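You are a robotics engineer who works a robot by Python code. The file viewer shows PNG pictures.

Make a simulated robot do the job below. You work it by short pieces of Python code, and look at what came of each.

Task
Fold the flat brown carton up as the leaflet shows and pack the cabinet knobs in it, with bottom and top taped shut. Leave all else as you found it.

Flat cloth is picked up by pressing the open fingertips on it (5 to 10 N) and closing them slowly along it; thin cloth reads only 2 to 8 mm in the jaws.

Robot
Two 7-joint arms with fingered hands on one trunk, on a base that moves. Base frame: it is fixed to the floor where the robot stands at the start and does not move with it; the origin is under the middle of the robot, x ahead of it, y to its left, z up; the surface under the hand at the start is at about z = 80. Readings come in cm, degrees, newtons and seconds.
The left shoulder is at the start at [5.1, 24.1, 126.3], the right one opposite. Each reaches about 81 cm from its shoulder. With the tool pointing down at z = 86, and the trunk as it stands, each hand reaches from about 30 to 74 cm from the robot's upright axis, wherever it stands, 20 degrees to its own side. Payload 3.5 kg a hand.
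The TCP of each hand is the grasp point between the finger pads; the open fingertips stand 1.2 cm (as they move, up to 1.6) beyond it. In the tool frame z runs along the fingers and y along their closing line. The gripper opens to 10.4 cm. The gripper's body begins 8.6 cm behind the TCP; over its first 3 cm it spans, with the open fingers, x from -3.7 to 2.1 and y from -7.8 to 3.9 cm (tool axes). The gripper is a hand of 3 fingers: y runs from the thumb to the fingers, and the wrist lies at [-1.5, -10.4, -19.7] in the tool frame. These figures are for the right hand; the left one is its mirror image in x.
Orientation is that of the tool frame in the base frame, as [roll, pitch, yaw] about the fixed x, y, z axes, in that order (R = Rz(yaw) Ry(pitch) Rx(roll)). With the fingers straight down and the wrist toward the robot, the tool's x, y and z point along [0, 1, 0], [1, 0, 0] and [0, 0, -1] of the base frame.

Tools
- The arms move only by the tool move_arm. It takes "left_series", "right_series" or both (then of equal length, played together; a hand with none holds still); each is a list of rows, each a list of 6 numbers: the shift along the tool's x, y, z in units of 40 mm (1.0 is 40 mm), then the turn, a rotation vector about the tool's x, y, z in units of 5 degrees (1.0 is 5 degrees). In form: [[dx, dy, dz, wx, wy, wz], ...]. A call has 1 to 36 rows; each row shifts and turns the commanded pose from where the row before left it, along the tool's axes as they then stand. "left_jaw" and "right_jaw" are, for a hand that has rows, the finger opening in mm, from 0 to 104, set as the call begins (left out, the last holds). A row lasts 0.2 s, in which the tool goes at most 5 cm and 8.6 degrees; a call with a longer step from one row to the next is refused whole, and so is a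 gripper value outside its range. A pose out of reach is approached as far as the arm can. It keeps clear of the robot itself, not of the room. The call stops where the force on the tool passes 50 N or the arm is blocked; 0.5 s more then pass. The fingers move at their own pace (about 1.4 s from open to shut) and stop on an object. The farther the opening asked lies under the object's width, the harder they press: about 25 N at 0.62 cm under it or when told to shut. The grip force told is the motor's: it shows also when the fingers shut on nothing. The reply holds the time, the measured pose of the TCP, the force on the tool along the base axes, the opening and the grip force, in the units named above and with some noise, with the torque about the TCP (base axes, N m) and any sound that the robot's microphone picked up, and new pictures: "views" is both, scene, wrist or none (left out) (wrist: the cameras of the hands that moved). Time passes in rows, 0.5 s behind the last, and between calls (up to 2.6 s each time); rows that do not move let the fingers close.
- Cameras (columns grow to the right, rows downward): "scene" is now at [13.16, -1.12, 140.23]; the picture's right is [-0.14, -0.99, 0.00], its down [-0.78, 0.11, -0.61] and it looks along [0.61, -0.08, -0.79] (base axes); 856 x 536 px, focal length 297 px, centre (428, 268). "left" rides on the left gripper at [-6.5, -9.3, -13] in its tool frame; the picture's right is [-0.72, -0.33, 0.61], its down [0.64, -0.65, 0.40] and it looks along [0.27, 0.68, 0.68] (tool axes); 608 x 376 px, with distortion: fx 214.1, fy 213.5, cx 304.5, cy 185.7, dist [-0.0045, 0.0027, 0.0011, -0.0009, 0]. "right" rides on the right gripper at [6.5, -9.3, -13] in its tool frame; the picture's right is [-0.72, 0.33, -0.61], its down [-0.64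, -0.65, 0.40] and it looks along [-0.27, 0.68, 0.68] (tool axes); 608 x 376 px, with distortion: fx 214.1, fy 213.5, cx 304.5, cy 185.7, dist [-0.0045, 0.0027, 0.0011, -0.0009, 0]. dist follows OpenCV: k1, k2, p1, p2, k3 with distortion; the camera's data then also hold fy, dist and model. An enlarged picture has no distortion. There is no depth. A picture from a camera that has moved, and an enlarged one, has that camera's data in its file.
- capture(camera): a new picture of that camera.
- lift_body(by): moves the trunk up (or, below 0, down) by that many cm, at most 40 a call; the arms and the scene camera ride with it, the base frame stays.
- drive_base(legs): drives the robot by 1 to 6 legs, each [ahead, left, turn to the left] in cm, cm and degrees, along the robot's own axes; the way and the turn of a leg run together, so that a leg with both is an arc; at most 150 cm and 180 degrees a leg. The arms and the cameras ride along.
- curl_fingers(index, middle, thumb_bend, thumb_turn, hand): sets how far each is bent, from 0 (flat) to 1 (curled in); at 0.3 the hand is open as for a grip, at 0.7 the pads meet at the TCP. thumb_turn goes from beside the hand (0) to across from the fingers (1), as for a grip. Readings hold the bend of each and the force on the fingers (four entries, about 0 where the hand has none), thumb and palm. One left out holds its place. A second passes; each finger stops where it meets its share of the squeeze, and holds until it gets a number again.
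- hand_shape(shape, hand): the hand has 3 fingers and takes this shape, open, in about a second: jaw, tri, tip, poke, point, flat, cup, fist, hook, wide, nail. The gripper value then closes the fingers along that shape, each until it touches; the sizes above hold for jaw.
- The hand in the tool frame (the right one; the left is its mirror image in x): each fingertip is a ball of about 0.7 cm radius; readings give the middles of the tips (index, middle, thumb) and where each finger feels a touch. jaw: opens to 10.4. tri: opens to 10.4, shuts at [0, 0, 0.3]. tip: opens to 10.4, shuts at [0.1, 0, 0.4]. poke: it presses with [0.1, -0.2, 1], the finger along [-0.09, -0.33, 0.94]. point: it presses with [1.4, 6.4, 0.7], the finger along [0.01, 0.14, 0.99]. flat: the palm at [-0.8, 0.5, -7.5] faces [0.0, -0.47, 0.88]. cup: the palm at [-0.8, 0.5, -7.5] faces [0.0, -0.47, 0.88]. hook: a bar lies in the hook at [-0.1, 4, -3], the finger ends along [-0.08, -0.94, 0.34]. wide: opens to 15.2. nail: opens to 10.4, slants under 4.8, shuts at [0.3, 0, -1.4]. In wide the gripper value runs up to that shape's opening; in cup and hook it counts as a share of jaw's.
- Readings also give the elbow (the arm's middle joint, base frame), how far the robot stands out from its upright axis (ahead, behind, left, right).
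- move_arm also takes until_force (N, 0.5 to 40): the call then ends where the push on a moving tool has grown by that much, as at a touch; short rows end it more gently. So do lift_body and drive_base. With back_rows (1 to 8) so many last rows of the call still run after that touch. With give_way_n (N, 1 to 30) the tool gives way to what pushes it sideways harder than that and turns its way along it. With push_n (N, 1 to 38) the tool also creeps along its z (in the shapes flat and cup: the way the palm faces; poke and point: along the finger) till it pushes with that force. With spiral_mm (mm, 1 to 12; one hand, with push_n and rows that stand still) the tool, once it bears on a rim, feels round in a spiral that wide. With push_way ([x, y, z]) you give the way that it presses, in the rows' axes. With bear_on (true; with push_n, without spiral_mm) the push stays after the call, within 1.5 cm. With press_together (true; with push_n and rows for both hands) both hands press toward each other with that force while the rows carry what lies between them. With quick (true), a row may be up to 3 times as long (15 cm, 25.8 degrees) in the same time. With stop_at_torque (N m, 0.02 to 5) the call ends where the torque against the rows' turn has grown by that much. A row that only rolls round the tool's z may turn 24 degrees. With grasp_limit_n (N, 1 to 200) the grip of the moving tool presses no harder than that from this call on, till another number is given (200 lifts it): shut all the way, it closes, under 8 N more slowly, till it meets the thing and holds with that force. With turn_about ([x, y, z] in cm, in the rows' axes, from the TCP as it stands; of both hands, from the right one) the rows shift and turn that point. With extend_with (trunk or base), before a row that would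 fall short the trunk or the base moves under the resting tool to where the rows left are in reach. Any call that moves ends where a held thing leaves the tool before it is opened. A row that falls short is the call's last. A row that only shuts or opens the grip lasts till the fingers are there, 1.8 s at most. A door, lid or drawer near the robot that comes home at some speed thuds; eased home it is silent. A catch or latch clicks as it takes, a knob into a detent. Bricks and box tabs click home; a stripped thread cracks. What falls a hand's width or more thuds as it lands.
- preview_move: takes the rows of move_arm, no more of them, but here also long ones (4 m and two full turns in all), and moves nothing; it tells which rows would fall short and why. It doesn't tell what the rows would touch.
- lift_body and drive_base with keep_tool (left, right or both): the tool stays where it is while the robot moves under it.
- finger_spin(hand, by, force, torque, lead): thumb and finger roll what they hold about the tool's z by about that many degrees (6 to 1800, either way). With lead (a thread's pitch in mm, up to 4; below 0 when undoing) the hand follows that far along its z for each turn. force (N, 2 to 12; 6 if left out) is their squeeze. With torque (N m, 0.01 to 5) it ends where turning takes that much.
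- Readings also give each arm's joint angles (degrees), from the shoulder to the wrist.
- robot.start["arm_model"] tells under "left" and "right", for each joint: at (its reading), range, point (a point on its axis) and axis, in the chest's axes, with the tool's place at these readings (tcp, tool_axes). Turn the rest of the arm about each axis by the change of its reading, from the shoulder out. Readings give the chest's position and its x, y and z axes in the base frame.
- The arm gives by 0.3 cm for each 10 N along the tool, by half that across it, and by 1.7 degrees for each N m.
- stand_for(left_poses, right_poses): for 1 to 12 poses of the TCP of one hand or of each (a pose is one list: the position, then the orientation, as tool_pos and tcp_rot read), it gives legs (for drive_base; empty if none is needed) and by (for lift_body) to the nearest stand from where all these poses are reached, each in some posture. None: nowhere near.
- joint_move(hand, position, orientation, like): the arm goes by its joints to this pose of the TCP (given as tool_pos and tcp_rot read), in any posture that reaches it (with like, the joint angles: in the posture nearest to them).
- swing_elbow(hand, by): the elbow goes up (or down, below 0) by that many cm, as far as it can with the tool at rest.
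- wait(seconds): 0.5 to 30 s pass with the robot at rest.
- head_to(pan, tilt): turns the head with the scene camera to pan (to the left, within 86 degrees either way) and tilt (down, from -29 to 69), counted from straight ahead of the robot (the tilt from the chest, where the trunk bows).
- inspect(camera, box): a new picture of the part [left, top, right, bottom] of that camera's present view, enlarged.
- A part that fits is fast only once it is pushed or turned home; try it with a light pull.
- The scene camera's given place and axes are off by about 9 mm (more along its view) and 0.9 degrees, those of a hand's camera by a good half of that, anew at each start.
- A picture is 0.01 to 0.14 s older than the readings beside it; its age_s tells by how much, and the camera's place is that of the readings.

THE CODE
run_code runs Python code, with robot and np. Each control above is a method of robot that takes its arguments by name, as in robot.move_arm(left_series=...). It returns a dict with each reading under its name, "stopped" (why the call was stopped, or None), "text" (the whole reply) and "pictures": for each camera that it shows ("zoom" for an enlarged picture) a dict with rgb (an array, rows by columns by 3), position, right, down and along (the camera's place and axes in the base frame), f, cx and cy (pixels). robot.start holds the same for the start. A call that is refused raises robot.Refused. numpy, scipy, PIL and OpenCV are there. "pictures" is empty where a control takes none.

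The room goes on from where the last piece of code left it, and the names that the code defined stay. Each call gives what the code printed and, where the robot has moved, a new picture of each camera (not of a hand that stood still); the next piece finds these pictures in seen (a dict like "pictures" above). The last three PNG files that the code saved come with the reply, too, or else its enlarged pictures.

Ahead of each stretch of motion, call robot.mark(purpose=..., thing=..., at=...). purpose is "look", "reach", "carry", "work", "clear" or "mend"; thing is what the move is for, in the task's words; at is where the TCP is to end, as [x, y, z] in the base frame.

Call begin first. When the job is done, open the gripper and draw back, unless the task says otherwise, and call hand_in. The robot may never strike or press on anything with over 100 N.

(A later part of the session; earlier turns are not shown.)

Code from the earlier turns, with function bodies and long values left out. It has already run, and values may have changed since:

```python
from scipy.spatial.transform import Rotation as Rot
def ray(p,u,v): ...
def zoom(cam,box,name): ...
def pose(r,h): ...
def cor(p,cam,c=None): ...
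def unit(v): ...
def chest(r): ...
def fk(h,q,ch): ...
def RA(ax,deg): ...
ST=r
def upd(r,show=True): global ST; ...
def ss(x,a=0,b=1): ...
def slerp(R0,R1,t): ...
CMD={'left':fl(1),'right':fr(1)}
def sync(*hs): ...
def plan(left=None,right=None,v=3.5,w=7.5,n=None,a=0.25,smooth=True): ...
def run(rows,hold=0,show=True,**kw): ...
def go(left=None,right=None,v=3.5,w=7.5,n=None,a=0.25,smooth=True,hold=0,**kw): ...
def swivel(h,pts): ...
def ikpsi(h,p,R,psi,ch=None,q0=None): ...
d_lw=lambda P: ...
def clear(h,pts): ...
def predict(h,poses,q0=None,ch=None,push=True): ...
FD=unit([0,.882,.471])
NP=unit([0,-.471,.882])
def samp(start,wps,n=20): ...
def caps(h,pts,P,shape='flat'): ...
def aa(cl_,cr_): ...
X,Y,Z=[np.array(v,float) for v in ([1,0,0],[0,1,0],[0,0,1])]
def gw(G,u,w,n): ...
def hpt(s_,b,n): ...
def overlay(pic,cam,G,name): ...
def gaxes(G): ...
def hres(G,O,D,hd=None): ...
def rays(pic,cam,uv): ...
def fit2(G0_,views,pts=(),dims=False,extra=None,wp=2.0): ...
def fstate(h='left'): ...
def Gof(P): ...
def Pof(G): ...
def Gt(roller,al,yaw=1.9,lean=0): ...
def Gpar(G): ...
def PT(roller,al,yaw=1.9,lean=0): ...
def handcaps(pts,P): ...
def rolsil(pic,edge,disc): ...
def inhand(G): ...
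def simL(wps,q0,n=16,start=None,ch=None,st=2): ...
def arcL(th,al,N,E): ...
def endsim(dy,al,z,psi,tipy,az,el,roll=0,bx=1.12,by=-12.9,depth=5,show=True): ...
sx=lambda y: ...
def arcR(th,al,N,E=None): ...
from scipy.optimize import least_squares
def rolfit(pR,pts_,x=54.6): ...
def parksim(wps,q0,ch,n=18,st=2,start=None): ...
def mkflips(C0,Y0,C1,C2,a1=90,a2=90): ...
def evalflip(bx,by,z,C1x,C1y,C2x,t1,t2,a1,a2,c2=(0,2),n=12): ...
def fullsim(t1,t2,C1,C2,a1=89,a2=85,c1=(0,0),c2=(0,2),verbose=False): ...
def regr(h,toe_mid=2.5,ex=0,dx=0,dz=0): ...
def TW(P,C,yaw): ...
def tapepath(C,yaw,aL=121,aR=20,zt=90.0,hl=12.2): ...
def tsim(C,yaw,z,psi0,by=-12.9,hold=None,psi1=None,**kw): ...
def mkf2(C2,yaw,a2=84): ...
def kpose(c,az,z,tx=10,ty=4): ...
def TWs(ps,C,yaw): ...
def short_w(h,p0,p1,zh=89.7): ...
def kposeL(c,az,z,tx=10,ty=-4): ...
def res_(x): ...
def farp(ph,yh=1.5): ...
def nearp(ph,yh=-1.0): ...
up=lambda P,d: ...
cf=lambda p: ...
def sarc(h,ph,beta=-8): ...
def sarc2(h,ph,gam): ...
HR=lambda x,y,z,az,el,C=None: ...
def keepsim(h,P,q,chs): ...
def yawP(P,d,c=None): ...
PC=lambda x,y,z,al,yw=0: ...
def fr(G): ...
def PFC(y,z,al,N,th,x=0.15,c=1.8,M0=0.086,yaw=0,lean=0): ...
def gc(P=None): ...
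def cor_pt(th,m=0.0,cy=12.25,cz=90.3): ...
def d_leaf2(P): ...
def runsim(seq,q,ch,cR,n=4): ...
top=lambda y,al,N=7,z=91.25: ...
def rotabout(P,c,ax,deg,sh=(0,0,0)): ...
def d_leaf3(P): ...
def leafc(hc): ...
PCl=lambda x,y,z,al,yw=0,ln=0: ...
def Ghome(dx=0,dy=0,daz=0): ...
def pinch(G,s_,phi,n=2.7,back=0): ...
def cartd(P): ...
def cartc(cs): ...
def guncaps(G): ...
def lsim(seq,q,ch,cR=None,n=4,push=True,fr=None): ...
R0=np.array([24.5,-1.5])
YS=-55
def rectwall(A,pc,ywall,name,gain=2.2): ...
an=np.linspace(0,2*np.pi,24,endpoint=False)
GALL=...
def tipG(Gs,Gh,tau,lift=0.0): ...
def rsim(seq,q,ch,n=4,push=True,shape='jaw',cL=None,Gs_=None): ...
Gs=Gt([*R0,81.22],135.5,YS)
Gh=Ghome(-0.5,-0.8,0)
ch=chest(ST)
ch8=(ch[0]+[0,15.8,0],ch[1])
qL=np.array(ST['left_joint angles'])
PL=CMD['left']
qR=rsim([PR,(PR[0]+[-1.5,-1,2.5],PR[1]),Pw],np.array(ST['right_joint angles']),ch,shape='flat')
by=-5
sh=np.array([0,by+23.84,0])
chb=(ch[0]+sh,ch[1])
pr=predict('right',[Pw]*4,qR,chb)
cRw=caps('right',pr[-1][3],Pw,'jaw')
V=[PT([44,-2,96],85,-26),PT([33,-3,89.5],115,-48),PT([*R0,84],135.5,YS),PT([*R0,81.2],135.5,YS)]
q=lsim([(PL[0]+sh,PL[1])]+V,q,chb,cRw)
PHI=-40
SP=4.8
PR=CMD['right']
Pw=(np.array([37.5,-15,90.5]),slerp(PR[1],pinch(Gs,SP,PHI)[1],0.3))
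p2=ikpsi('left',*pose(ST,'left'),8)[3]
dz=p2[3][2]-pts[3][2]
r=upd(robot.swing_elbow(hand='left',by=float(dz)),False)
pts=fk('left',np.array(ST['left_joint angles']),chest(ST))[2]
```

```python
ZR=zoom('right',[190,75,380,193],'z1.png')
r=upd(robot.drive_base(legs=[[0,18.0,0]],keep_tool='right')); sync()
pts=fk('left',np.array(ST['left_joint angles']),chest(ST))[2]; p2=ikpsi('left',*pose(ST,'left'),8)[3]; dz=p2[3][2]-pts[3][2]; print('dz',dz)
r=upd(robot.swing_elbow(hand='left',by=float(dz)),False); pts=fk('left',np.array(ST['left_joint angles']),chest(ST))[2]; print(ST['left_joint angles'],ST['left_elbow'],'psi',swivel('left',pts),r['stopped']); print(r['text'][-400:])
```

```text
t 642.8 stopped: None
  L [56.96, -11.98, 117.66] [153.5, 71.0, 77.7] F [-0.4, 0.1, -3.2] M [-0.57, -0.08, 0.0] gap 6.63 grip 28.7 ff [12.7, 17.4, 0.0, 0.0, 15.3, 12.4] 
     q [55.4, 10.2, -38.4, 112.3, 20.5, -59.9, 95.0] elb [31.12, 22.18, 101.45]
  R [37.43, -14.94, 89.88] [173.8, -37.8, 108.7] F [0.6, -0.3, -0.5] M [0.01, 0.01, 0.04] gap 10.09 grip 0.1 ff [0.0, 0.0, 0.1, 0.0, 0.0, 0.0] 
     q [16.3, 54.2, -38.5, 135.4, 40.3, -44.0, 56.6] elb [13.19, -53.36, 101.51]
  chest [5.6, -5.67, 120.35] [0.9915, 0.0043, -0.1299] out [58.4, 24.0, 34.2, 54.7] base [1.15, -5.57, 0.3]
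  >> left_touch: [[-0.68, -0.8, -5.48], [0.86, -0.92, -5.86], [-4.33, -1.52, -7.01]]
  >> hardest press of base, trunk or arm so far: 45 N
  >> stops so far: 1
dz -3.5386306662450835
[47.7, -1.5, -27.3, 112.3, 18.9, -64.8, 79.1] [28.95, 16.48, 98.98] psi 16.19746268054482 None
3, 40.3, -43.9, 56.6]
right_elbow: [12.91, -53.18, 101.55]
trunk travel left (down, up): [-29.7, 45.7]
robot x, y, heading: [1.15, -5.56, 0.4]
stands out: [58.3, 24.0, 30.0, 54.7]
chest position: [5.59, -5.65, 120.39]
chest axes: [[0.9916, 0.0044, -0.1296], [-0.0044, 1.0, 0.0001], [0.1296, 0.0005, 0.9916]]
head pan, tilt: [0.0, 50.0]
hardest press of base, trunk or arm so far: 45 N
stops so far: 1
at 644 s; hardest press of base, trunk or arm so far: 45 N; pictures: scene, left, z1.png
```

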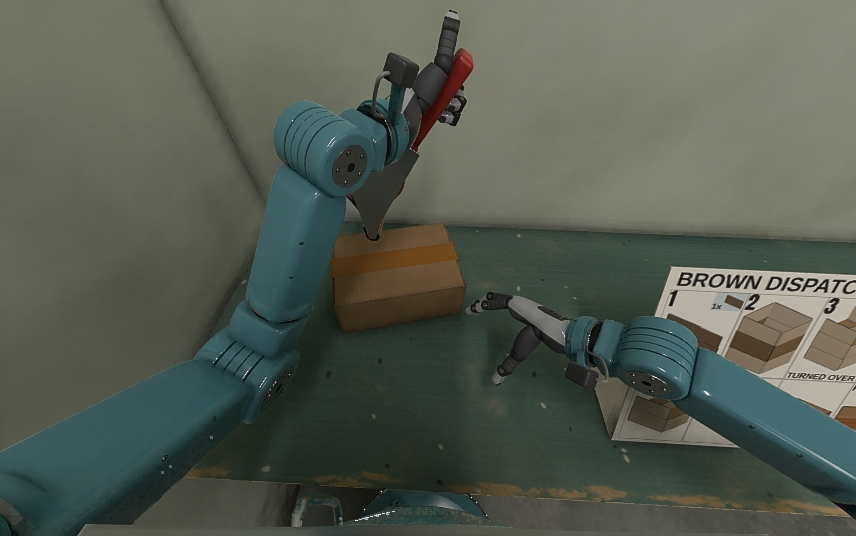

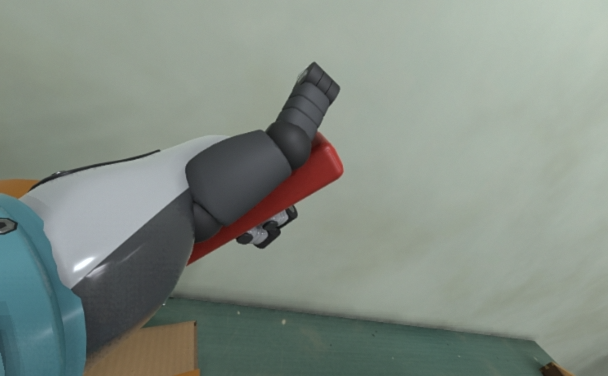

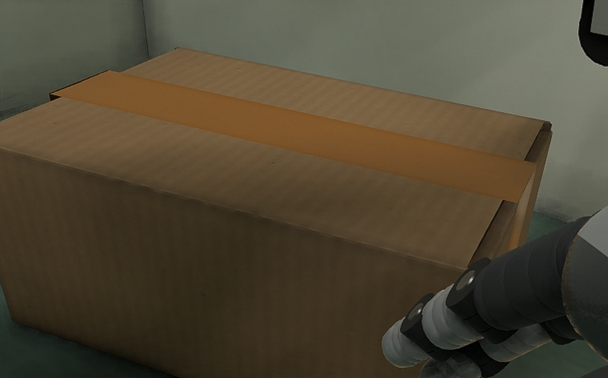

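```python
sync(); ch=chest(ST); qL=np.array(ST['left_joint angles'])
cR=caps('right',fk('right',np.array(ST['right_joint angles']),ch)[2],pose(ST,'right'),'jaw')
V=[PT([44,-3,96.5],85,-26),PT([32,-4.5,90],113,-50),PT([*R0,84],135.5,YS)]
rows,out=plan(left=V,v=3.5,w=6)
pr=predict('left',out['left'],qL,ch)
for i,(P,x) in enumerate(zip(out['left'],pr)):
    hc=handcaps(x[3],P); g=Gpar(Gof(P))
    print(i,g[0],g[1],g[2],np.round(x[0]).astype(int),'psi',round(swivel('left',x[3])),'elb',np.round(x[3][3]),'wr',np.round(x[3][5]),'lw %.1f'%clear('left',x[3])['lwall'],'aa %.1f'%aa(hc,cR)[0],cartc(hc[:9]+guncaps(Gof(P))))
```

```text
0 [55.37  3.61 97.72] 62.9 -2.4 [ 49   1 -29 113  20 -64  82] psi 20 elb [29. 18. 99.] wr [ 42.   5. 121.] lw 14.6 aa 17.8 (6.0, 'roller')
1 [54.48  3.17 97.84] 64.3 -3.9 [ 50   4 -31 115  22 -63  86] psi 23 elb [30. 19. 99.] wr [ 41.   5. 121.] lw 13.2 aa 17.1 (6.1, 'roller')
2 [53.1   2.48 97.94] 66.6 -6.2 [ 50   7 -32 118  25 -62  90] psi 26 elb [ 30.  21. 100.] wr [ 40.   6. 121.] lw 11.6 aa 16.2 (6.2, 'roller')
3 [51.39  1.6  97.94] 69.4 -9.3 [ 50  10 -33 122  29 -61  93] psi 29 elb [ 29.  22. 100.] wr [ 39.   7. 121.] lw 9.9 aa 15.0 (6.1, 'roller')
4 [49.53  0.63 97.8 ] 72.7 -12.9 [ 49  13 -33 125  33 -58  96] psi 30 elb [29. 24. 99.] wr [ 38.   8. 120.] lw 8.5 aa 13.9 (6.0, 'roller')
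5 [47.74 -0.38 97.53] 76.2 -16.5 [ 46  15 -32 128  37 -56  96] psi 30 elb [28. 25. 99.] wr [ 37.   9. 120.] lw 7.8 aa 12.5 (5.7, 'roller')
6 [46.12 -1.39 97.17] 79.6 -20.2 [ 44  16 -31 130  42 -53  95] psi 30 elb [27. 26. 98.] wr [ 36.  10. 119.] lw 7.0 aa 11.0 (5.4, 'roller')
7 [44.72 -2.39 96.75] 83.0 -23.8 [ 41  18 -30 131  47 -48  94] psi 30 elb [26. 26. 97.] wr [ 36.  11. 118.] lw 6.1 aa 9.5 (5.0, 'roller')
8 [43.21 -3.41 96.27] 86.8 -27.5 [ 39  20 -30 132  54 -44  92] psi 31 elb [25. 27. 97.] wr [ 36.  11. 117.] lw 5.1 aa 7.9 (5.0, 'roller')
9 [41.16 -4.17 95.48] 91.2 -31.3 [ 36  23 -29 132  62 -40  89] psi 32 elb [23. 29. 96.] wr [ 35.  12. 116.] lw 3.9 aa 6.4 (5.5, 'roller')
10 [39.06 -4.6  94.44] 95.7 -35.2 [ 33  26 -29 131  72 -34  83] psi 35 elb [22. 31. 96.] wr [ 35.  13. 114.] lw 2.2 aa 5.6 (6.7, 'roller')
11 [36.99 -4.77 93.26] 100.2 -39.0 [ 30  30 -29 130  87 -30  73] psi 38 elb [20. 32. 96.] wr [ 36.  15. 111.] lw 0.6 aa 5.6 (7.9, 'roll')
12 [35.04 -4.76 92.04] 104.7 -42.9 [ 25  30 -27 128 104 -31  59] psi 37 elb [18. 33. 95.] wr [ 36.  16. 109.] lw 0.3 aa 6.4 (6.8, 'roll')
13 [33.29 -4.64 90.88] 109.2 -46.7 [ 20  28 -24 125 115 -37  49] psi 34 elb [16. 32. 94.] wr [ 36.  17. 107.] lw 1.3 aa 7.6 (5.8, 'roll')
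14 [31.8  -4.46 89.88] 113.6 -50.1 [ 16  26 -20 122 123 -43  44] psi 32 elb [14. 31. 93.] wr [ 37.  18. 104.] lw 2.3 aa 7.6 (5.1, 'roll')
15 [30.27 -4.11 88.88] 118.0 -51.1 [ 12  25 -18 119 127 -46  41] psi 30 elb [13. 30. 93.] wr [ 36.  18. 102.] lw 2.8 aa 7.7 (4.7, 'roll')
16 [28.76 -3.64 87.76] 122.3 -52.1 [  9  24 -16 117 132 -50  39] psi 29 elb [11. 30. 92.] wr [36. 19. 99.] lw 3.3 aa 8.3 (4.6, 'roll')
17 [27.35 -3.07 86.6 ] 126.5 -53.0 [  6  23 -14 113 135 -54  37] psi 29 elb [ 9. 30. 92.] wr [35. 20. 96.] lw 3.7 aa 9.3 (4.8, 'roll')
18 [26.15 -2.49 85.54] 130.2 -53.8 [  4  22 -13 110 139 -58  35] psi 29 elb [ 8. 29. 92.] wr [35. 21. 94.] lw 4.0 aa 10.4 (5.4, 'roll')
19 [25.25 -1.98 84.71] 133.1 -54.5 [  2  22 -12 107 141 -61  34] psi 29 elb [ 8. 29. 92.] wr [35. 22. 92.] lw 4.3 aa 11.4 (5.9, 'roll')
20 [24.69 -1.62 84.18] 134.9 -54.9 [  2  22 -12 105 142 -62  34] psi 30 elb [ 7. 29. 92.] wr [35. 22. 91.] lw 4.4 aa 12.0 (6.0, 'hand')
21 [24.5 -1.5 84. ] 135.5 -55.0 [  2  21 -12 104 143 -63  34] psi 30 elb [ 7. 29. 92.] wr [34. 22. 90.] lw 4.4 aa 12.3 (5.8, 'hand')
at 644 s; hardest press of base, trunk or arm so far: 45 N; pictures: none, as the robot has not moved
```

```python
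import itertools
res=[]
for a1,y1,a2,y2,p1,p2 in itertools.product((70,85,100),(-15,-30,-45),(105,120),(-45,-60,-70),((46,-3,96),(42,-3,95),(48,0,95)),((33,-4,88),(35,-5,90))):
    if a2<=a1+10 or y2>y1: continue
    V=[PT(p1,a1,y1),PT(p2,a2,y2),PT([*R0,84],135.5,YS)]
    ps=samp(CMD['left'],V,16); pr=predict('left',ps,qL,ch)
    lw=min(d_lw(x[3][3])-6.8 for x in pr); q6=max(x[0][5] for x in pr)
    res.append((round(lw,1),round(q6),a1,y1,a2,y2,p1,p2,V,ps,pr))
res.sort(key=lambda t:-t[0])
for t in res[:14]:
    ps,pr=t[9],t[10]; print(t[:8],'aa %.1f'%min(aa(handcaps(x[3],P),cR)[0] for P,x in list(zip(ps,pr))[::2]),min(cartc(handcaps(x[3],P)[:9]+guncaps(Gof(P))) for P,x in zip(ps,pr)))
```

```text
(np.float64(6.7), -50, 100, -45, 120, -45, (46, -3, 96), (33, -4, 88)) aa 5.7 (2.0, 'roll')
(np.float64(6.6), -50, 100, -45, 120, -45, (46, -3, 96), (35, -5, 90)) aa 4.9 (2.0, 'roll')
(np.float64(6.5), -50, 70, -45, 120, -60, (46, -3, 96), (35, -5, 90)) aa 2.6 (1.3, 'roll')
(np.float64(6.4), -50, 70, -45, 120, -60, (46, -3, 96), (33, -4, 88)) aa 2.9 (1.6, 'roll')
(np.float64(6.4), -52, 70, -45, 120, -70, (46, -3, 96), (35, -5, 90)) aa 2.0 (1.3, 'roll')
(np.float64(6.4), -52, 85, -45, 105, -60, (46, -3, 96), (35, -5, 90)) aa 4.5 (3.5, 'roll')
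(np.float64(6.4), -52, 85, -45, 105, -70, (46, -3, 96), (33, -4, 88)) aa 5.0 (4.0, 'roll')
(np.float64(6.4), -52, 85, -45, 105, -70, (46, -3, 96), (35, -5, 90)) aa 4.4 (3.5, 'roll')
(np.float64(6.4), -52, 85, -45, 120, -60, (46, -3, 96), (33, -4, 88)) aa 4.6 (1.1, 'roll')
(np.float64(6.4), -50, 100, -45, 120, -60, (46, -3, 96), (33, -4, 88)) aa 5.4 (1.3, 'roll')
(np.float64(6.3), -52, 70, -45, 120, -70, (46, -3, 96), (33, -4, 88)) aa 2.4 (1.0, 'roll')
(np.float64(6.3), -49, 85, -45, 120, -45, (46, -3, 96), (33, -4, 88)) aa 5.1 (2.0, 'roll')
(np.float64(6.3), -49, 85, -45, 120, -45, (46, -3, 96), (35, -5, 90)) aa 4.8 (1.9, 'roll')
(np.float64(6.3), -52, 85, -45, 120, -60, (46, -3, 96), (35, -5, 90)) aa 4.2 (1.5, 'roll')
at 644 s; hardest press of base, trunk or arm so far: 45 N; pictures: none, as the robot has not moved
```

```python
V=[PT((45,-3,97),85,-45),PT((33,-4,90),108,-58),PT([*R0,84.2],135.5,YS)]
rows,out=plan(left=V,v=3.5,w=6); pr=predict('left',out['left'],qL,ch)
lw=min(clear('left',x[3])['lwall'] for x in pr); am=min(aa(handcaps(x[3],P),cR)[0] for P,x in zip(out['left'],pr)); cm=min(cartc(handcaps(x[3],P)[:9]+guncaps(Gof(P))) for P,x in zip(out['left'],pr))
print(len(pr),lw,am,cm,np.round(pr[-1][0]))
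if lw>4 and am>3 and cm[0]>3:
    robot.mark(purpose='carry',thing='tape gun back to its place',at=[float(x) for x in V[-1][0]])
    r=run(rows); print(Gpar(Gof(pose(ST,'left')))); fstate()
    ZS=zoom('scene',[230,260,450,440],'z1.png'); overlay(ZS,'scene',Gof(pose(ST,'left')),'z1.png')
    ZR=robot.capture(camera='right')['pictures']['right']; overlay(ZR,'right',Gof(pose(ST,'left')),'z2.png')
```

```text
23 4.716476036990227 5.614218822555403 (4.3, 'roll') [  1.  17.  -7. 104. 137. -66.  38.]
t 650.3 stopped: None
  L [37.35, 5.23, 104.84] [-14.3, 35.9, -140.8] F [-1.0, 0.9, -4.1] M [-0.06, -0.16, 0.0] gap 6.61 grip 32.1 ff [14.1, 17.7, 0.0, 0.0, 7.8, 25.2] 
     q [0.1, 12.9, -4.1, 104.7, 132.6, -68.9, 41.7] elb [6.28, 24.85, 90.67]
  R [37.42, -14.89, 89.89] [173.7, -37.8, 108.9] F [0.5, 0.0, 0.2] M [0.0, -0.04, 0.0] gap 10.09 grip 0.1 ff [0.0, 0.0, 0.0, 0.1, 0.1, 0.2] 
     q [16.3, 54.2, -38.5, 135.4, 40.3, -44.0, 56.6] elb [12.87, -53.11, 101.47]
  chest [5.58, -5.63, 120.36] [0.9915, 0.0044, -0.1297] out [46.5, 24.0, 36.3, 54.7] base [1.15, -5.56, 0.4]
  >> left_touch: [[-0.76, -0.83, -5.4], [1.06, -0.54, -6.06], [-4.32, -1.07, -6.89]]
  >> left joints allow a turn about the tool's z of: [30.0, -110.0]
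  >> hardest press of base, trunk or arm so far: 45 N
  >> stops so far: 1
(array([24.49, -1.57, 83.96]), np.float64(135.2), np.float64(-55.0), np.float64(0.2))
bend [0.96, 1.0, 0.86, 0.06] fd [-3.3 -3.4 -0.4] np [-4.  -4.6 -7.4] x [-0.5   1.04 -7.23] ff [14.1, 17.7, 0.0, 0.0, 7.8, 25.2]
  touch fd,np,x [[-3.3, -4.4, -0.76], [-3.3, -5.1, 1.06], [-4.2, -5.6, -4.32]]
at 650 s; hardest press of base, trunk or arm so far: 45 N; pictures: scene, left, z1.png, z2.png
```

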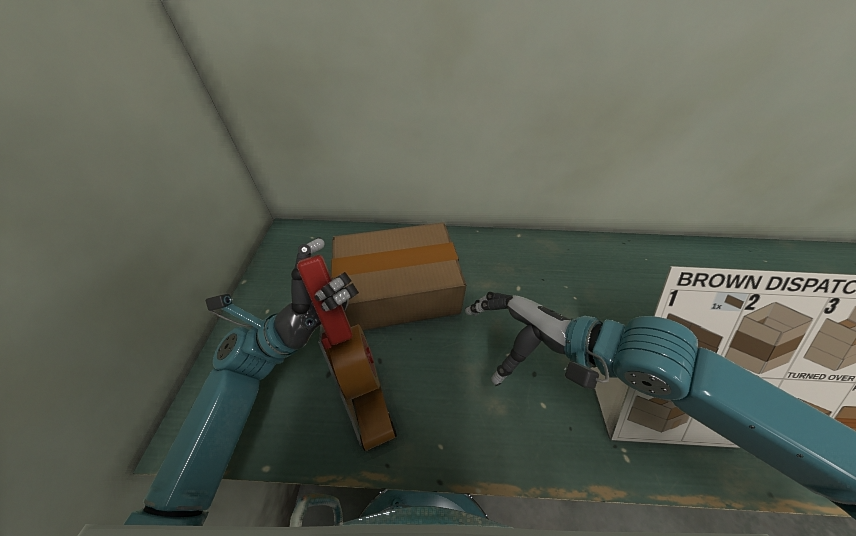

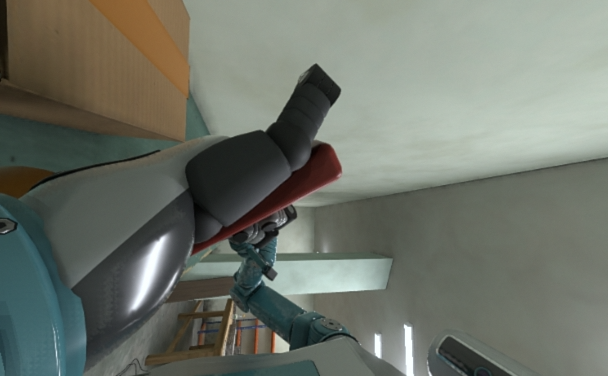

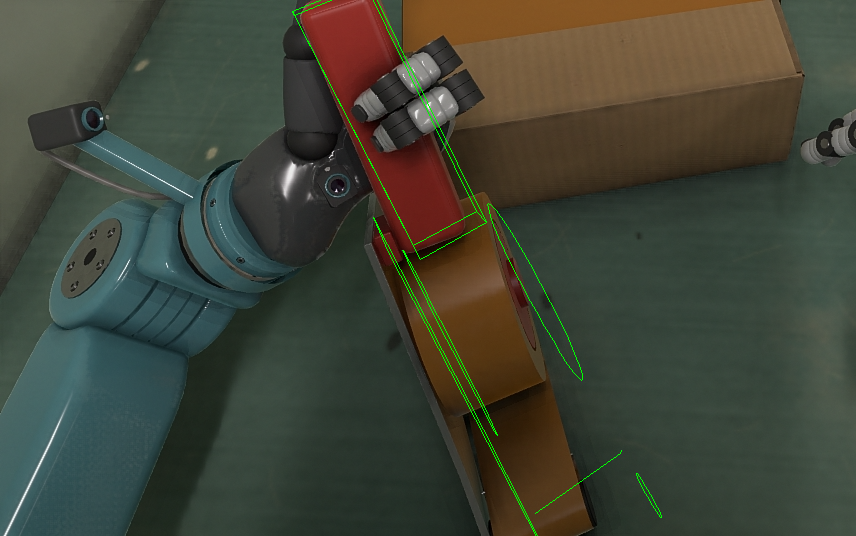

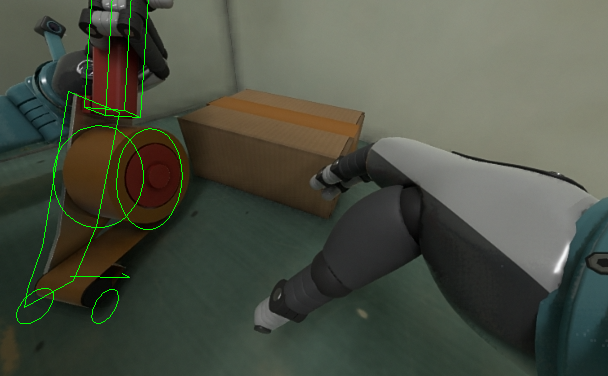

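```python
ZT=zoom('left',[0,0,230,150],'z1.png')
ZS=zoom('scene',[270,240,450,460],'z2.png')
ZR=zoom('right',[0,60,260,340],'z3.png')
ZL2=robot.inspect(camera='left',box=[180,110,380,280])['pictures']['zoom']
```

```text
at 650 s; hardest press of base, trunk or arm so far: 45 N; pictures: z1.png, z2.png, z3.png
```

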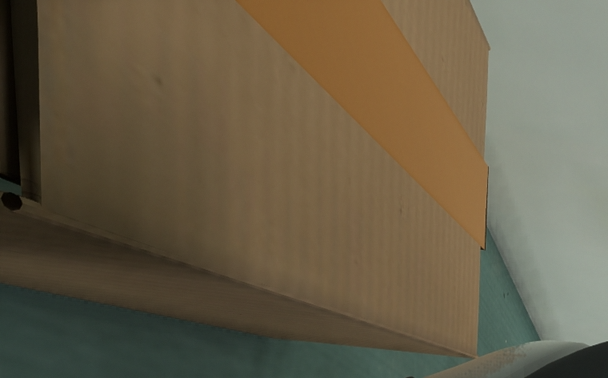

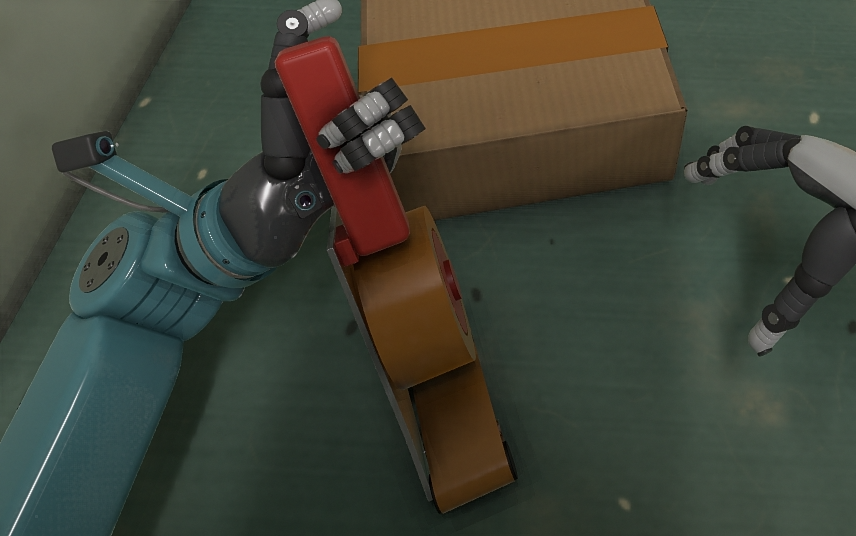

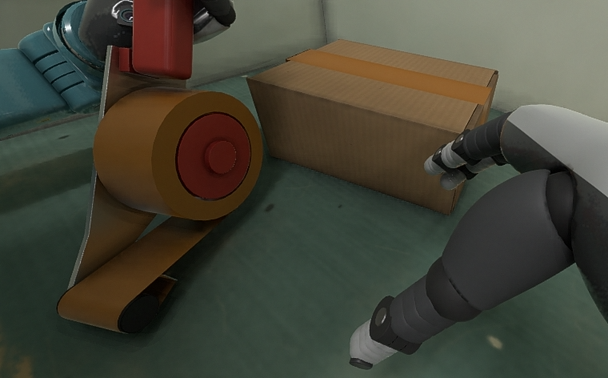

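```python
ZR=zoom('right',[20,90,220,330],'z3.png'); overlay(ZR,'right',Gof(pose(ST,'left')),'z2.png')
ZS=zoom('scene',[290,240,420,460],'z1.png')
```

```text
at 650 s; hardest press of base, trunk or arm so far: 45 N; pictures: z3.png, z2.png, z1.png
```

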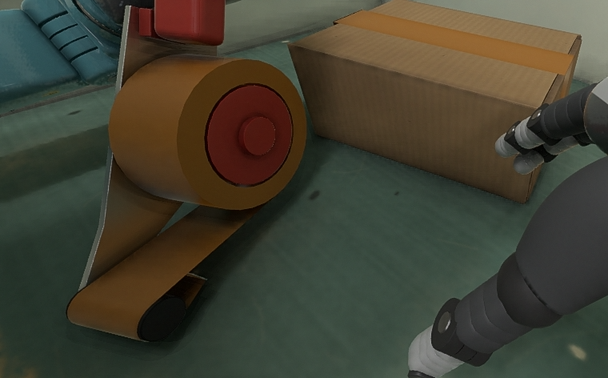

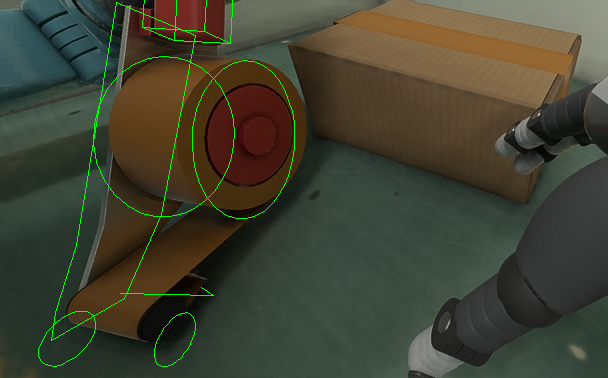

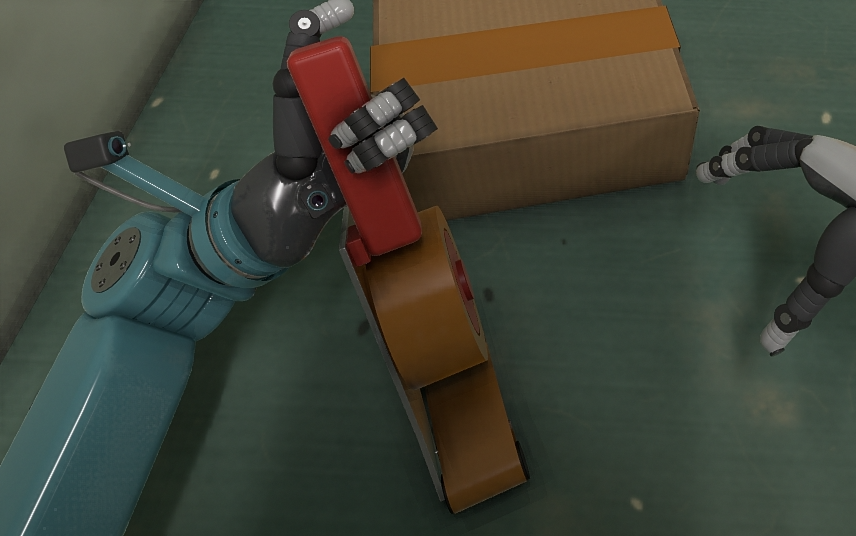

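```python
Gm=Gof(pose(ST,'left'))
def circ(pic,cam,pts,c,rad,wt=2.0):
    pc=cor(pic,cam)
    def f(G):
        o=[]
        for uv in pts:
            O,d=ray(pc,*uv); nn=G[1][:,2]; C_=gw(G,*c); Pq=O+d*((C_-O)@nn)/(d@nn); o.append(wt*(np.linalg.norm(Pq-C_)-rad)*abs(d@nn)**0.5)
        return o
    return f
e1=circ(ZR,'right',[(245,59),(177,135),(235,209),(306,130),(195,85),(290,83),(192,185),(285,182)],(11,5.05,5.5),5.4)
e2=circ(ZR,'right',[(138,329),(150,342),(186,308),(173,295),(150,307),(175,330)],(0,0,5.7),1.22)
e3=rolsil(ZS,((456,513),(525,481)),[])
Gf=fit2(Gm,[(ZS,'scene',[270,30,440,270])],pts=[(ZR,'right',(128,6),(18.11,.34,0)),(ZS,'scene',(340,249),(18.11,.34,0)),(ZS,'scene',(464,279),(11,5.05,6.0))],extra=lambda G:np.r_[e1(G),e2(G),e3(G)])
print(Gpar(Gf),np.round(e1(Gf),2),np.round(e2(Gf),2),np.round(e3(Gf),2)); print('roll z',gw(Gf,11,5.05,3))
overlay(ZS,'scene',Gf,'z1.png'); overlay(ZR,'right',Gf,'z2.png'); overlay(ZL2,'left',Gf,'z3.png'); inhand(Gf)
```

```text
n [70] rms [0.47] dims 
(array([24.92,  2.21, 81.89]), np.float64(128.0), np.float64(-67.2), np.float64(-2.6)) [ 0.17 -0.09 -0.07  0.38  0.16 -0.04 -0.31 -0.05] [0.22 0.18 0.06 0.   0.18 0.3 ] [ 0.11 -0.05]
roll z [34.73  6.61 87.44]
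2 [-4.48 -7.25  4.32] 6.4 [-3.6  -5.85  0.25] 12 [-2.47 -4.07 -4.94] a [ 0.2   0.32 -0.93] b [ 0.04 -0.95 -0.32] n [ 0.98 -0.03  0.2 ]
at 650 s; hardest press of base, trunk or arm so far: 45 N; pictures: z1.png, z2.png, z3.png
```

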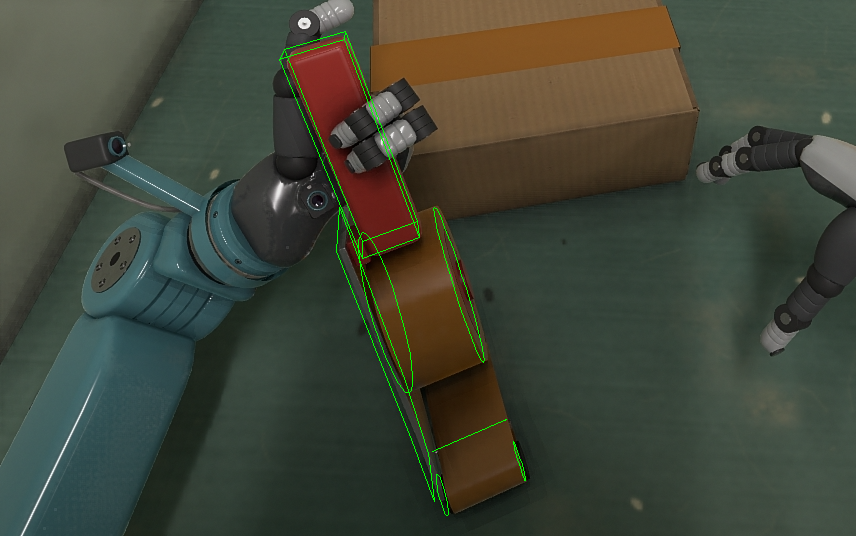

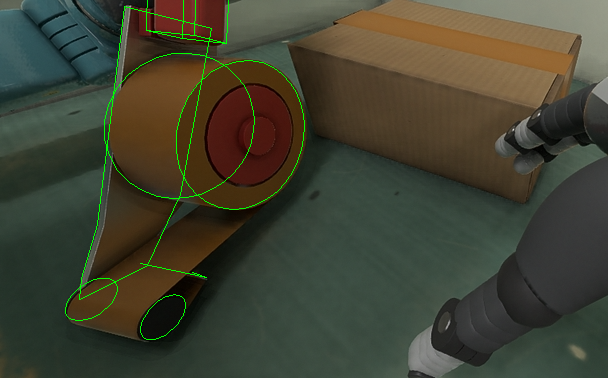

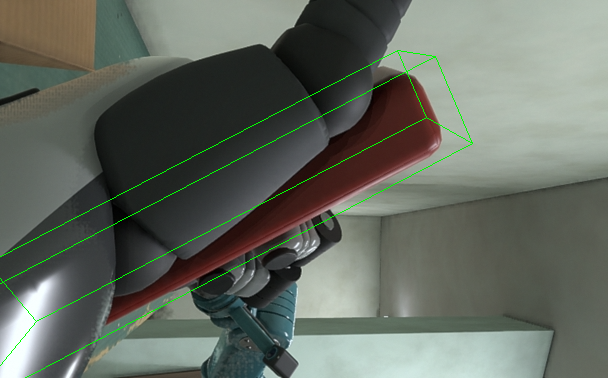

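```python
OL,DL=rays(ZL2,'left',[(110,322),(170,293),(250,254),(330,211),(400,174),(428,158),(441,135),(434,103),(425,83)])
OS,DS=rays(ZS,'scene',[(288,62),(300,95),(318,140),(338,183),(352,215),(320,41),(345,40),(358,72),(405,185),(415,210),(422,232)])
e4=lambda G:np.r_[hres(G,OL,DL)*2,hres(G,OS,DS)*2]
def fit3(G0_,pts,extra):
    PP=[(rays(p_,c_,[uv]),m) for p_,c_,uv,m in pts]; c0=gw(G0_,*hpt(6,0,2.8))
    def mk(x): Rr_=Rot.from_rotvec(x[3:6]).as_matrix(); return (c0+x[:3]+Rr_@(G0_[0]-c0),Rr_@G0_[1])
    def res(x):
        G=mk(x); o=[np.array(extra(G))]
        for (O,D),m in PP: v=gw(G,*m)-O; o.append(2*(v-D[0]*(v@D[0])))
        o.append(x*0.02); return np.concatenate(o)
    return mk(least_squares(res,np.zeros(6),loss='soft_l1',f_scale=0.3,x_scale=[1,1,1,.1,.1,.1]).x)
Gf=fit3(Gf,[(ZR,'right',(128,6),(18.11,.34,0)),(ZS,'scene',(340,249),(18.11,.34,0))],lambda G:np.r_[e1(G),e2(G),e3(G),e4(G)])
print(Gpar(Gf),np.round(e1(Gf),2),np.round(e2(Gf),2),np.round(e3(Gf),2),np.round(e4(Gf),2)); print('roll z',gw(Gf,11,5.05,3)); inhand(Gf)
overlay(ZS,'scene',Gf,'z1.png'); overlay(ZR,'right',Gf,'z2.png'); overlay(ZL2,'left',Gf,'z3.png')
```

```text
(array([24.91,  2.11, 81.9 ]), np.float64(127.9), np.float64(-67.6), np.float64(-2.8)) [ 0.2  -0.04 -0.16  0.08  0.23 -0.19 -0.31 -0.29] [0.24 0.07 0.01 0.13 0.3  0.15] [ 0.03 -0.22] [-0.1   0.    0.13  0.08  0.07  0.01 -0.56 -0.51 -0.5  -0.02  0.02  0.06 -0.17 -0.27  0.03 -0.43 -0.55 -0.04  0.03  0.48]
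roll z [34.74  6.44 87.48]
2 [-4.32 -7.19  4.39] 6.4 [-3.43 -5.78  0.31] 12 [-2.29 -4.   -4.87] a [ 0.2   0.32 -0.93] b [ 0.04 -0.95 -0.32] n [ 0.98 -0.03  0.21]
at 650 s; hardest press of base, trunk or arm so far: 45 N; pictures: z1.png, z2.png, z3.png
```

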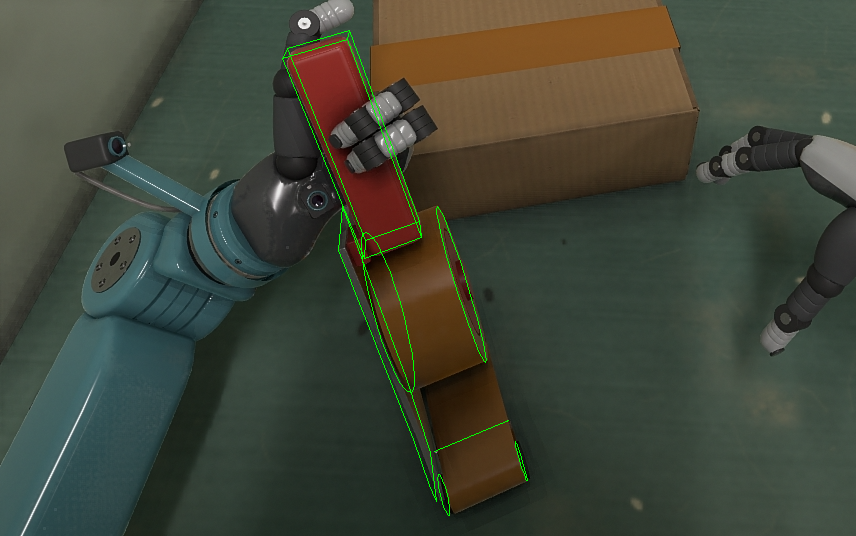

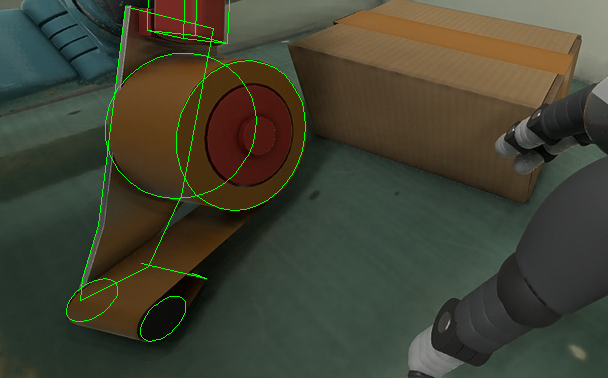

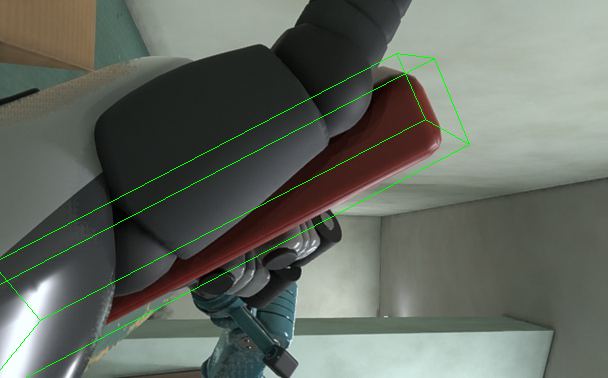

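```python
Pm=pose(ST,'left'); GH=(Pm[1].T@(Gf[0]-Pm[0]),Pm[1].T@Gf[1]); sync()
R0=np.array([24.3,0.3]); YS=-60
Gs=Gt([*R0,81.22],135.5,YS); Ps=Pof(Gs); Pst=PT([*R0,82.0],135.0,YS)
qL=np.array(ST['left_joint angles']); ch=chest(ST)
q=lsim([CMD['left'],Pst,Ps],qL,ch,cR); print('gun-carton',cartc(guncaps(Gs)))
def slideoff(G,P,d=9.0):
    a_,b_,n_=gaxes(G); Rt=P[1]; off=Rt@(-0.3*np.array(NP)+0.2*np.array(FD))
    return [(P[0]+off+a_*1.0,Rt),(P[0]+off+a_*d,Rt)]
S=slideoff(Gs,Ps)
for dyaw,dp in ((0,(2,3,9)),(15,(3,6,9)),(25,(4,7,8))):
    Ppark=(S[1][0]+np.array(dp),RA(Z,dyaw)@Ps[1]); print('park',np.round(Ppark[0],1)); P0_=Ps; qq=q
    for w in S+[Ppark]:
        pr=predict('left',samp(P0_,[w],4),qq,ch); qq,e,ea,pts=pr[-1]; P0_=w; hc=handcaps(pts,w)[:9]
        print('  ',np.round(qq).astype(int),'psi',round(swivel('left',pts)),'elb',np.round(pts[3]),'wr',np.round(pts[5]),'lw %.1f'%clear('left',pts)['lwall'],cartc(hc),'cam-wall %.1f'%d_lw(hc[5][2]))
    Gh=Ghome(-0.5,-0.8,0); qR=np.array([20,16,-55,102,89,-18,76.]); o=''
    for t in (0,20,40,60,75,90):
        G=tipG(Gs,Gh,t); P=pinch(G,SP,PHI); qR,e,ea,pr_=predict('right',[P]*3,qR,ch,push=False)[-1]
        o+=' %d: %.1f %s/%s, %.1f %s |'%(t,*aa(hc,caps('right',pr_,P,'jaw')),*aa(hc,guncaps(G))[:2])
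    print(o)
```

```text
[24.3  0.3 82. ] 135.0 -60.0 [ -4  11  -4 106 132 -61  42] psi 17 elb [ 4. 24. 91.] wr [32. 22. 89.] lw 8.7 aa 14.0 roll fing2 cart (4.7, 'palm') 
    [24.3   0.3  81.22] 135.5 -60.0 [ -4  12  -4 104 133 -61  40] psi 18 elb [ 4. 24. 91.] wr [32. 22. 88.] lw 9.0 aa 14.2 roll fing2 cart (3.9, 'palm') 
gun-carton (5.9, 'roll')
park [ 46.7  11.4 117.7]
   [ -2  12  -5 103 133 -60  41] psi 18 elb [ 5. 25. 91.] wr [33. 22. 89.] lw 8.8 (3.8, 'palm') cam-wall 15.0
   [  7  17  -3 105 134 -55  52] psi 23 elb [10. 27. 91.] wr [38. 25. 95.] lw 6.0 (6.9, 'hand') cam-wall 12.2
   [ 15  26  -2 112 134 -46  67] psi 29 elb [14. 31. 94.] wr [ 40.  28. 104.] lw 1.6 (15.9, 'hand') cam-wall 9.1
 0: 13.8 hand/thumb, 5.2 hand | 20: 11.1 fore/thumb, 2.7 hand | 40: 6.5 fore/thumb, -0.1 fore | 60: 4.8 fore/thumb, 2.4 fore | 75: 5.8 fore/cam, 6.6 fore | 90: 2.9 fore/cam, 11.0 fore |
park [ 47.7  14.4 117.7]
   [ -2  12  -5 103 133 -60  41] psi 18 elb [ 5. 25. 91.] wr [33. 22. 89.] lw 8.8 (3.8, 'palm') cam-wall 15.0
   [  7  17  -3 105 134 -55  52] psi 23 elb [10. 27. 91.] wr [38. 25. 95.] lw 6.0 (6.9, 'hand') cam-wall 12.2
   [  9  25   3 118 129 -34  65] psi 29 elb [11. 31. 93.] wr [ 37.  28. 104.] lw 1.8 (17.0, 'hand') cam-wall 7.5
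 0: 14.9 hand/fing2, 6.7 hand | 20: 11.3 fore/thumb, 3.2 hand | 40: 6.7 fore/thumb, 0.7 wr | 60: 5.3 fore/thumb, 3.4 fore | 75: 5.7 fore/cam, 7.5 fore | 90: 2.9 fore/cam, 11.8 fore |
park [ 48.7  15.4 116.7]
   [ -2  12  -5 103 133 -60  41] psi 18 elb [ 5. 25. 91.] wr [33. 22. 89.] lw 8.8 (3.8, 'palm') cam-wall 15.0
   [  7  17  -3 105 134 -55  52] psi 23 elb [10. 27. 91.] wr [38. 25. 95.] lw 6.0 (6.9, 'hand') cam-wall 12.2
   [  6  22   3 120 124 -26  62] psi 26 elb [10. 30. 92.] wr [ 35.  27. 103.] lw 3.2 (16.1, 'hand') cam-wall 8.1
 0: 14.0 hand/fing2, 6.3 hand | 20: 10.0 fore/thumb, 2.3 hand | 40: 5.3 fore/thumb, -0.6 wr | 60: 4.2 fore/thumb, 3.2 fore | 75: 4.4 fore/cam, 7.4 fore | 90: 1.6 fore/cam, 11.5 fore |
at 650 s; hardest press of base, trunk or arm so far: 45 N; pictures: none, as the robot has not moved
```

```python
Gh=Ghome(0,-1.2,0); qR=np.array([20,16,-55,102,89,-18,76.]); RC=[]
for t in (0,15,30,40,50,60,75,90):
    G=tipG(Gs,Gh,t); P=pinch(G,SP,PHI); qR,e,ea,pr_=predict('right',[P]*3,qR,ch,push=False)[-1]
    cs=caps('right',pr_,P,'jaw'); RC.append([cs[i] for i in (2,3,4,5,9)]+[guncaps(G)[3]])
qS=predict('left',samp(Ps,S,6),q,ch)[-1][0]; res=[]
for dx,dy,dz,dyaw in itertools.product((-8,-3,2,8),(-3,2,6),(12,18,24),(-10,10,30)):
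    Pp=(S[1][0]+np.array([dx,dy,dz]),RA(Z,dyaw)@Ps[1]); pr=predict('left',samp(S[1],[Pp],5),qS,ch); qq,e,ea,pts=pr[-1]
    if e>.2: continue
    hc=handcaps(pts,Pp)[:9]; lw=min(min(clear('left',x[3])['lwall'] for x in pr),d_lw(hc[5][2])-2)
    if lw<2: continue
    am=min(aa([hc[i] for i in (0,1,2,3,4,6)],c) for c in RC)
    res.append((round(min(am[0],lw),1),round(am[0],1),am[1:],round(lw,1),(dx,dy,dz,dyaw),np.round(qq).astype(int),np.round(pts[3]),np.round(pts[5])))
res.sort(key=lambda t:-t[0])
for t in res[:12]: print(*t)
```

```text
1.0 1.0 ('fore', 'handle') 2.8 (8, -3, 18, -10) [ 42  23 -15  99 131 -45  79] [26. 30. 99.] [ 49.  23. 113.]
0.3 0.3 ('fore', 'handle') 2.2 (8, 2, 12, -10) [ 35  24  -8  93 137 -57  70] [23. 31. 97.] [ 49.  28. 107.]
-0.1 -0.1 ('fore', 'handle') 2.2 (8, 2, 12, 10) [ 25  24  -7 109 125 -33  70] [18. 31. 95.] [ 43.  25. 107.]
-0.7 -0.7 ('fore', 'handle') 2.7 (2, -3, 12, -10) [ 25  24 -11 111 131 -46  73] [19. 30. 94.] [ 43.  23. 107.]
-1.9 -1.9 ('fore', 'handle') 4.1 (8, -3, 12, 10) [ 27  21 -14 110 120 -27  71] [19. 29. 94.] [ 43.  20. 107.]
-2.2 -2.2 ('fore', 'handle') 4.4 (8, -3, 12, -10) [ 35  20 -13  95 132 -51  70] [23. 28. 96.] [ 49.  23. 107.]
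at 650 s; hardest press of base, trunk or arm so far: 45 N; pictures: none, as the robot has not moved
```

```python
def tipseq(Gs,Gh,Gmid,taus=(0,15,30,45,60,75,90)):
    return [tipG(Gs,Gmid,t) for t in taus]+[((Gmid[0]+Gh[0])/2,slerp(Gmid[1],Gh[1],.5)),Gh]
def tipG(Gs,Gh,tau,lift=0.0,t0=5):
    n_=Gs[1][:,2].copy(); n_[2]=0; n_=unit(n_); h_=np.cross(Z,n_); c=gw(Gs,0,0,0.5); c[2]=80
    def pure(t):
        R_=RA(h_,-t); return (c+R_@(Gs[0]-c),R_@Gs[1])
    G9=pure(90); daz=np.degrees(np.arctan2(Gh[1][1,1],Gh[1][0,1])-np.arctan2(G9[1][1,1],G9[1][0,1]))
    m9=gw(G9,14,3,0); sh_=gw(Gh,14,3,0)-m9; sh_[2]=0
    k=ss(np.clip((tau-t0)/(90-t0),0,1)); G=pure(tau); m=gw(G,14,3,0); Rz=RA(Z,daz*k); G=(m+Rz@(G[0]-m)+sh_*k,Rz@G[1])
    lo=min(gw(G,*x)[2] for x in GALL); return (G[0]+[0,0,80+lift-lo],G[1])
for lab,Gmid in (('direct',Gh),('mid',Ghome(-1,-9,-8))):
    qR=np.array([20,16,-55,102,89,-18,76.]); RC=[]; cm=99
    for G in tipseq(Gs,Gh,Gmid):
        P=pinch(G,SP,PHI); qR,e,ea,pr_=predict('right',[P]*3,qR,ch,push=False)[-1]
        cs=caps('right',pr_,P,'jaw'); RC.append([cs[i] for i in (2,3,4,5,9)]+[guncaps(G)[3]]); cm=min(cm,cartc(guncaps(G))[0])
    res=[]
    for dx,dy,dz,dyaw in itertools.product((-24,-17,-10,-3,4),(0,4,8),(4,10,16),(-15,0,20)):
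        Pp=(S[1][0]+np.array([dx,dy,dz]),RA(Z,dyaw)@Ps[1]); pr=predict('left',samp(S[1],[Pp],5),qS,ch); qq,e,ea,pts=pr[-1]
        if e>.2: continue
        hc=handcaps(pts,Pp)[:9]; lw=min(min(clear('left',x[3])['lwall'] for x in pr),d_lw(hc[5][2])-2)
        if lw<1: continue
        am=min(aa([hc[i] for i in (0,1,2,3,4,6)],c) for c in RC)
        res.append((round(min(am[0],lw),1),round(am[0],1),am[1:],round(lw,1),(dx,dy,dz,dyaw),np.round(qq).astype(int),np.round(pts[3]),np.round(pts[5])))
    res.sort(key=lambda t:-t[0]); print(lab,'gun-carton',cm)
    for t in res[:7]: print('  ',*t)
```

```text
direct gun-carton 2.1
   3.3 4.8 ('hand', 'cam') 3.3 (-10, 8, 10, 20) [-21  22  20 143 134 -33  62] [-3. 31. 95.] [ 23.  29. 105.]
   2.7 2.7 ('palm', 'cam') 4.7 (-24, 8, 4, 20) [-55   4  27 143 151 -64  34] [-18.  22. 104.] [ 9. 29. 99.]
   1.6 2.0 ('fore', 'cam') 1.6 (-3, 4, 10, 20) [ -4  26   3 135 123 -22  67] [ 5. 32. 93.] [ 30.  25. 105.]
   1.3 1.4 ('hand', 'cam') 1.3 (-10, 0, 10, 0) [ -7  27   3 139 131 -38  68] [ 3. 32. 93.] [ 28.  25. 105.]
   1.1 1.7 ('palm', 'cam') 1.1 (-24, 8, 4, 0) [-46  16  29 138 152 -72  47] [-14.  28. 101.] [14. 33. 99.]
   1.1 4.5 ('hand', 'handle') 1.1 (-3, 8, 10, 20) [ -5  26  11 132 130 -29  66] [ 4. 32. 93.] [ 30.  29. 105.]
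   1.0 1.0 ('hand', 'cam') 4.1 (-10, 8, 4, 20) [-23  15  18 134 137 -45  50] [-5. 27. 94.] [23. 29. 99.]
mid gun-carton 2.5
   3.4 3.4 ('palm', 'cam') 4.7 (-24, 8, 4, 20) [-55   4  27 143 151 -64  34] [-18.  22. 104.] [ 9. 29. 99.]
   3.3 5.3 ('wr', 'cam') 3.3 (-10, 8, 10, 20) [-21  22  20 143 134 -33  62] [-3. 31. 95.] [ 23.  29. 105.]
   2.1 2.1 ('hand', 'cam') 4.7 (-24, 4, 4, 0) [-46  15  21 142 146 -67  45] [-14.  27. 101.] [14. 29. 99.]
   1.7 1.7 ('palm', 'handle') 3.1 (-10, 4, 4, 0) [-13  23   9 127 139 -54  57] [ 0. 31. 93.] [28. 29. 99.]
   1.7 1.7 ('hand', 'cam') 4.1 (-10, 8, 4, 20) [-23  15  18 134 137 -45  50] [-5. 27. 94.] [23. 29. 99.]
   1.6 2.0 ('fore', 'cam') 1.6 (-3, 4, 10, 20) [ -4  26   3 135 123 -22  67] [ 5. 32. 93.] [ 30.  25. 105.]
   1.6 1.6 ('fore', 'handle') 2.2 (4, 4, 4, -15) [ 25  24  -5  89 141 -70  62] [18. 31. 95.] [46. 30. 99.]
at 650 s; hardest press of base, trunk or arm so far: 45 N; pictures: none, as the robot has not moved
```

```python
robot.mark(purpose='carry',thing='tape gun, stood on the bench to change hands',at=[float(x) for x in Ps[0]])
r=go(left=[PT([*R0,81.9],135.3,YS)],v=1.5,w=3,show=False); print(Gpar(Gof(pose(ST,'left'))),ST['left_ft_force'],ST['left_moment'])
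Rt=CMD['left'][1]; d_=list(map(float,Rt.T@np.array([0,0,-0.2])/4))+[0,0,0]
r=run({'left':[d_]*8},until_force=3.6); print(Gpar(Gof(pose(ST,'left'))),gw(Gof(pose(ST,'left')),11,5.05,3)); fstate()
ZR=zoom('right',[20,90,220,330],'z2.png'); overlay(ZR,'right',Gof(pose(ST,'left')),'z2.png')
```

```text
(array([24.24,  0.25, 82.26]), np.float64(135.6), np.float64(-59.7), np.float64(0.1)) [0.0, 0.3, -4.9] [-0.06, -0.16, 0.01]
t 653.7 stopped: stopped in row 7 (left hand): the force on the tool changed by as much as was asked; the commanded pose now lies on the row's line, as far along as the tool got
  L [39.33, 5.46, 102.23] [-19.9, 29.3, -136.2] F [-0.1, 0.0, -2.8] M [-0.04, -0.18, 0.0] gap 6.6 grip 30.1 ff [11.4, 18.8, 0.0, 0.0, 6.9, 23.9] 
     q [-4.2, 11.7, -4.2, 104.1, 132.7, -60.9, 40.6] elb [4.24, 24.31, 90.43]
  R [37.42, -14.89, 89.89] [173.7, -37.7, 108.8] F [-0.4, 0.8, 0.5] M [-0.01, -0.02, -0.02] gap 10.09 grip 0.1 ff [0.0, 0.0, 0.0, 0.0, 0.0, 0.0] 
     q [16.3, 54.2, -38.5, 135.4, 40.3, -44.0, 56.6] elb [12.87, -53.11, 101.47]
  chest [5.58, -5.64, 120.36] [0.9915, 0.0044, -0.1297] out [47.3, 24.0, 35.6, 54.7] base [1.15, -5.56, 0.4]
  >> left_touch: [[-0.65, -0.88, -5.54], [0.95, -0.66, -6.01], [-4.28, -1.05, -6.92]]
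  >> left joints allow a turn about the tool's z of: [20.0, -120.0]
  >> hardest press of base, trunk or arm so far: 45 N
  >> stops so far: 1
  >> stopped in row 7 (left hand): the force on the tool changed by as much as was asked; the commanded pose now lies on the row's line, as far along as the tool got
(array([24.35,  0.19, 81.29]), np.float64(135.5), np.float64(-59.8), np.float64(0.1)) [34.2   5.91 85.4 ]
bend [0.96, 1.0, 0.86, 0.04] fd [-3.4 -3.5 -0.4] np [-4.  -4.6 -7.6] x [-0.59  0.95 -7.21] ff [11.4, 18.8, 0.0, 0.0, 6.9, 23.9]
  touch fd,np,x [[-3.4, -4.5, -0.65], [-3.4, -5.0, 0.95], [-4.2, -5.6, -4.28]]
at 654 s; hardest press of base, trunk or arm so far: 45 N; pictures: scene, left, z2.png
```

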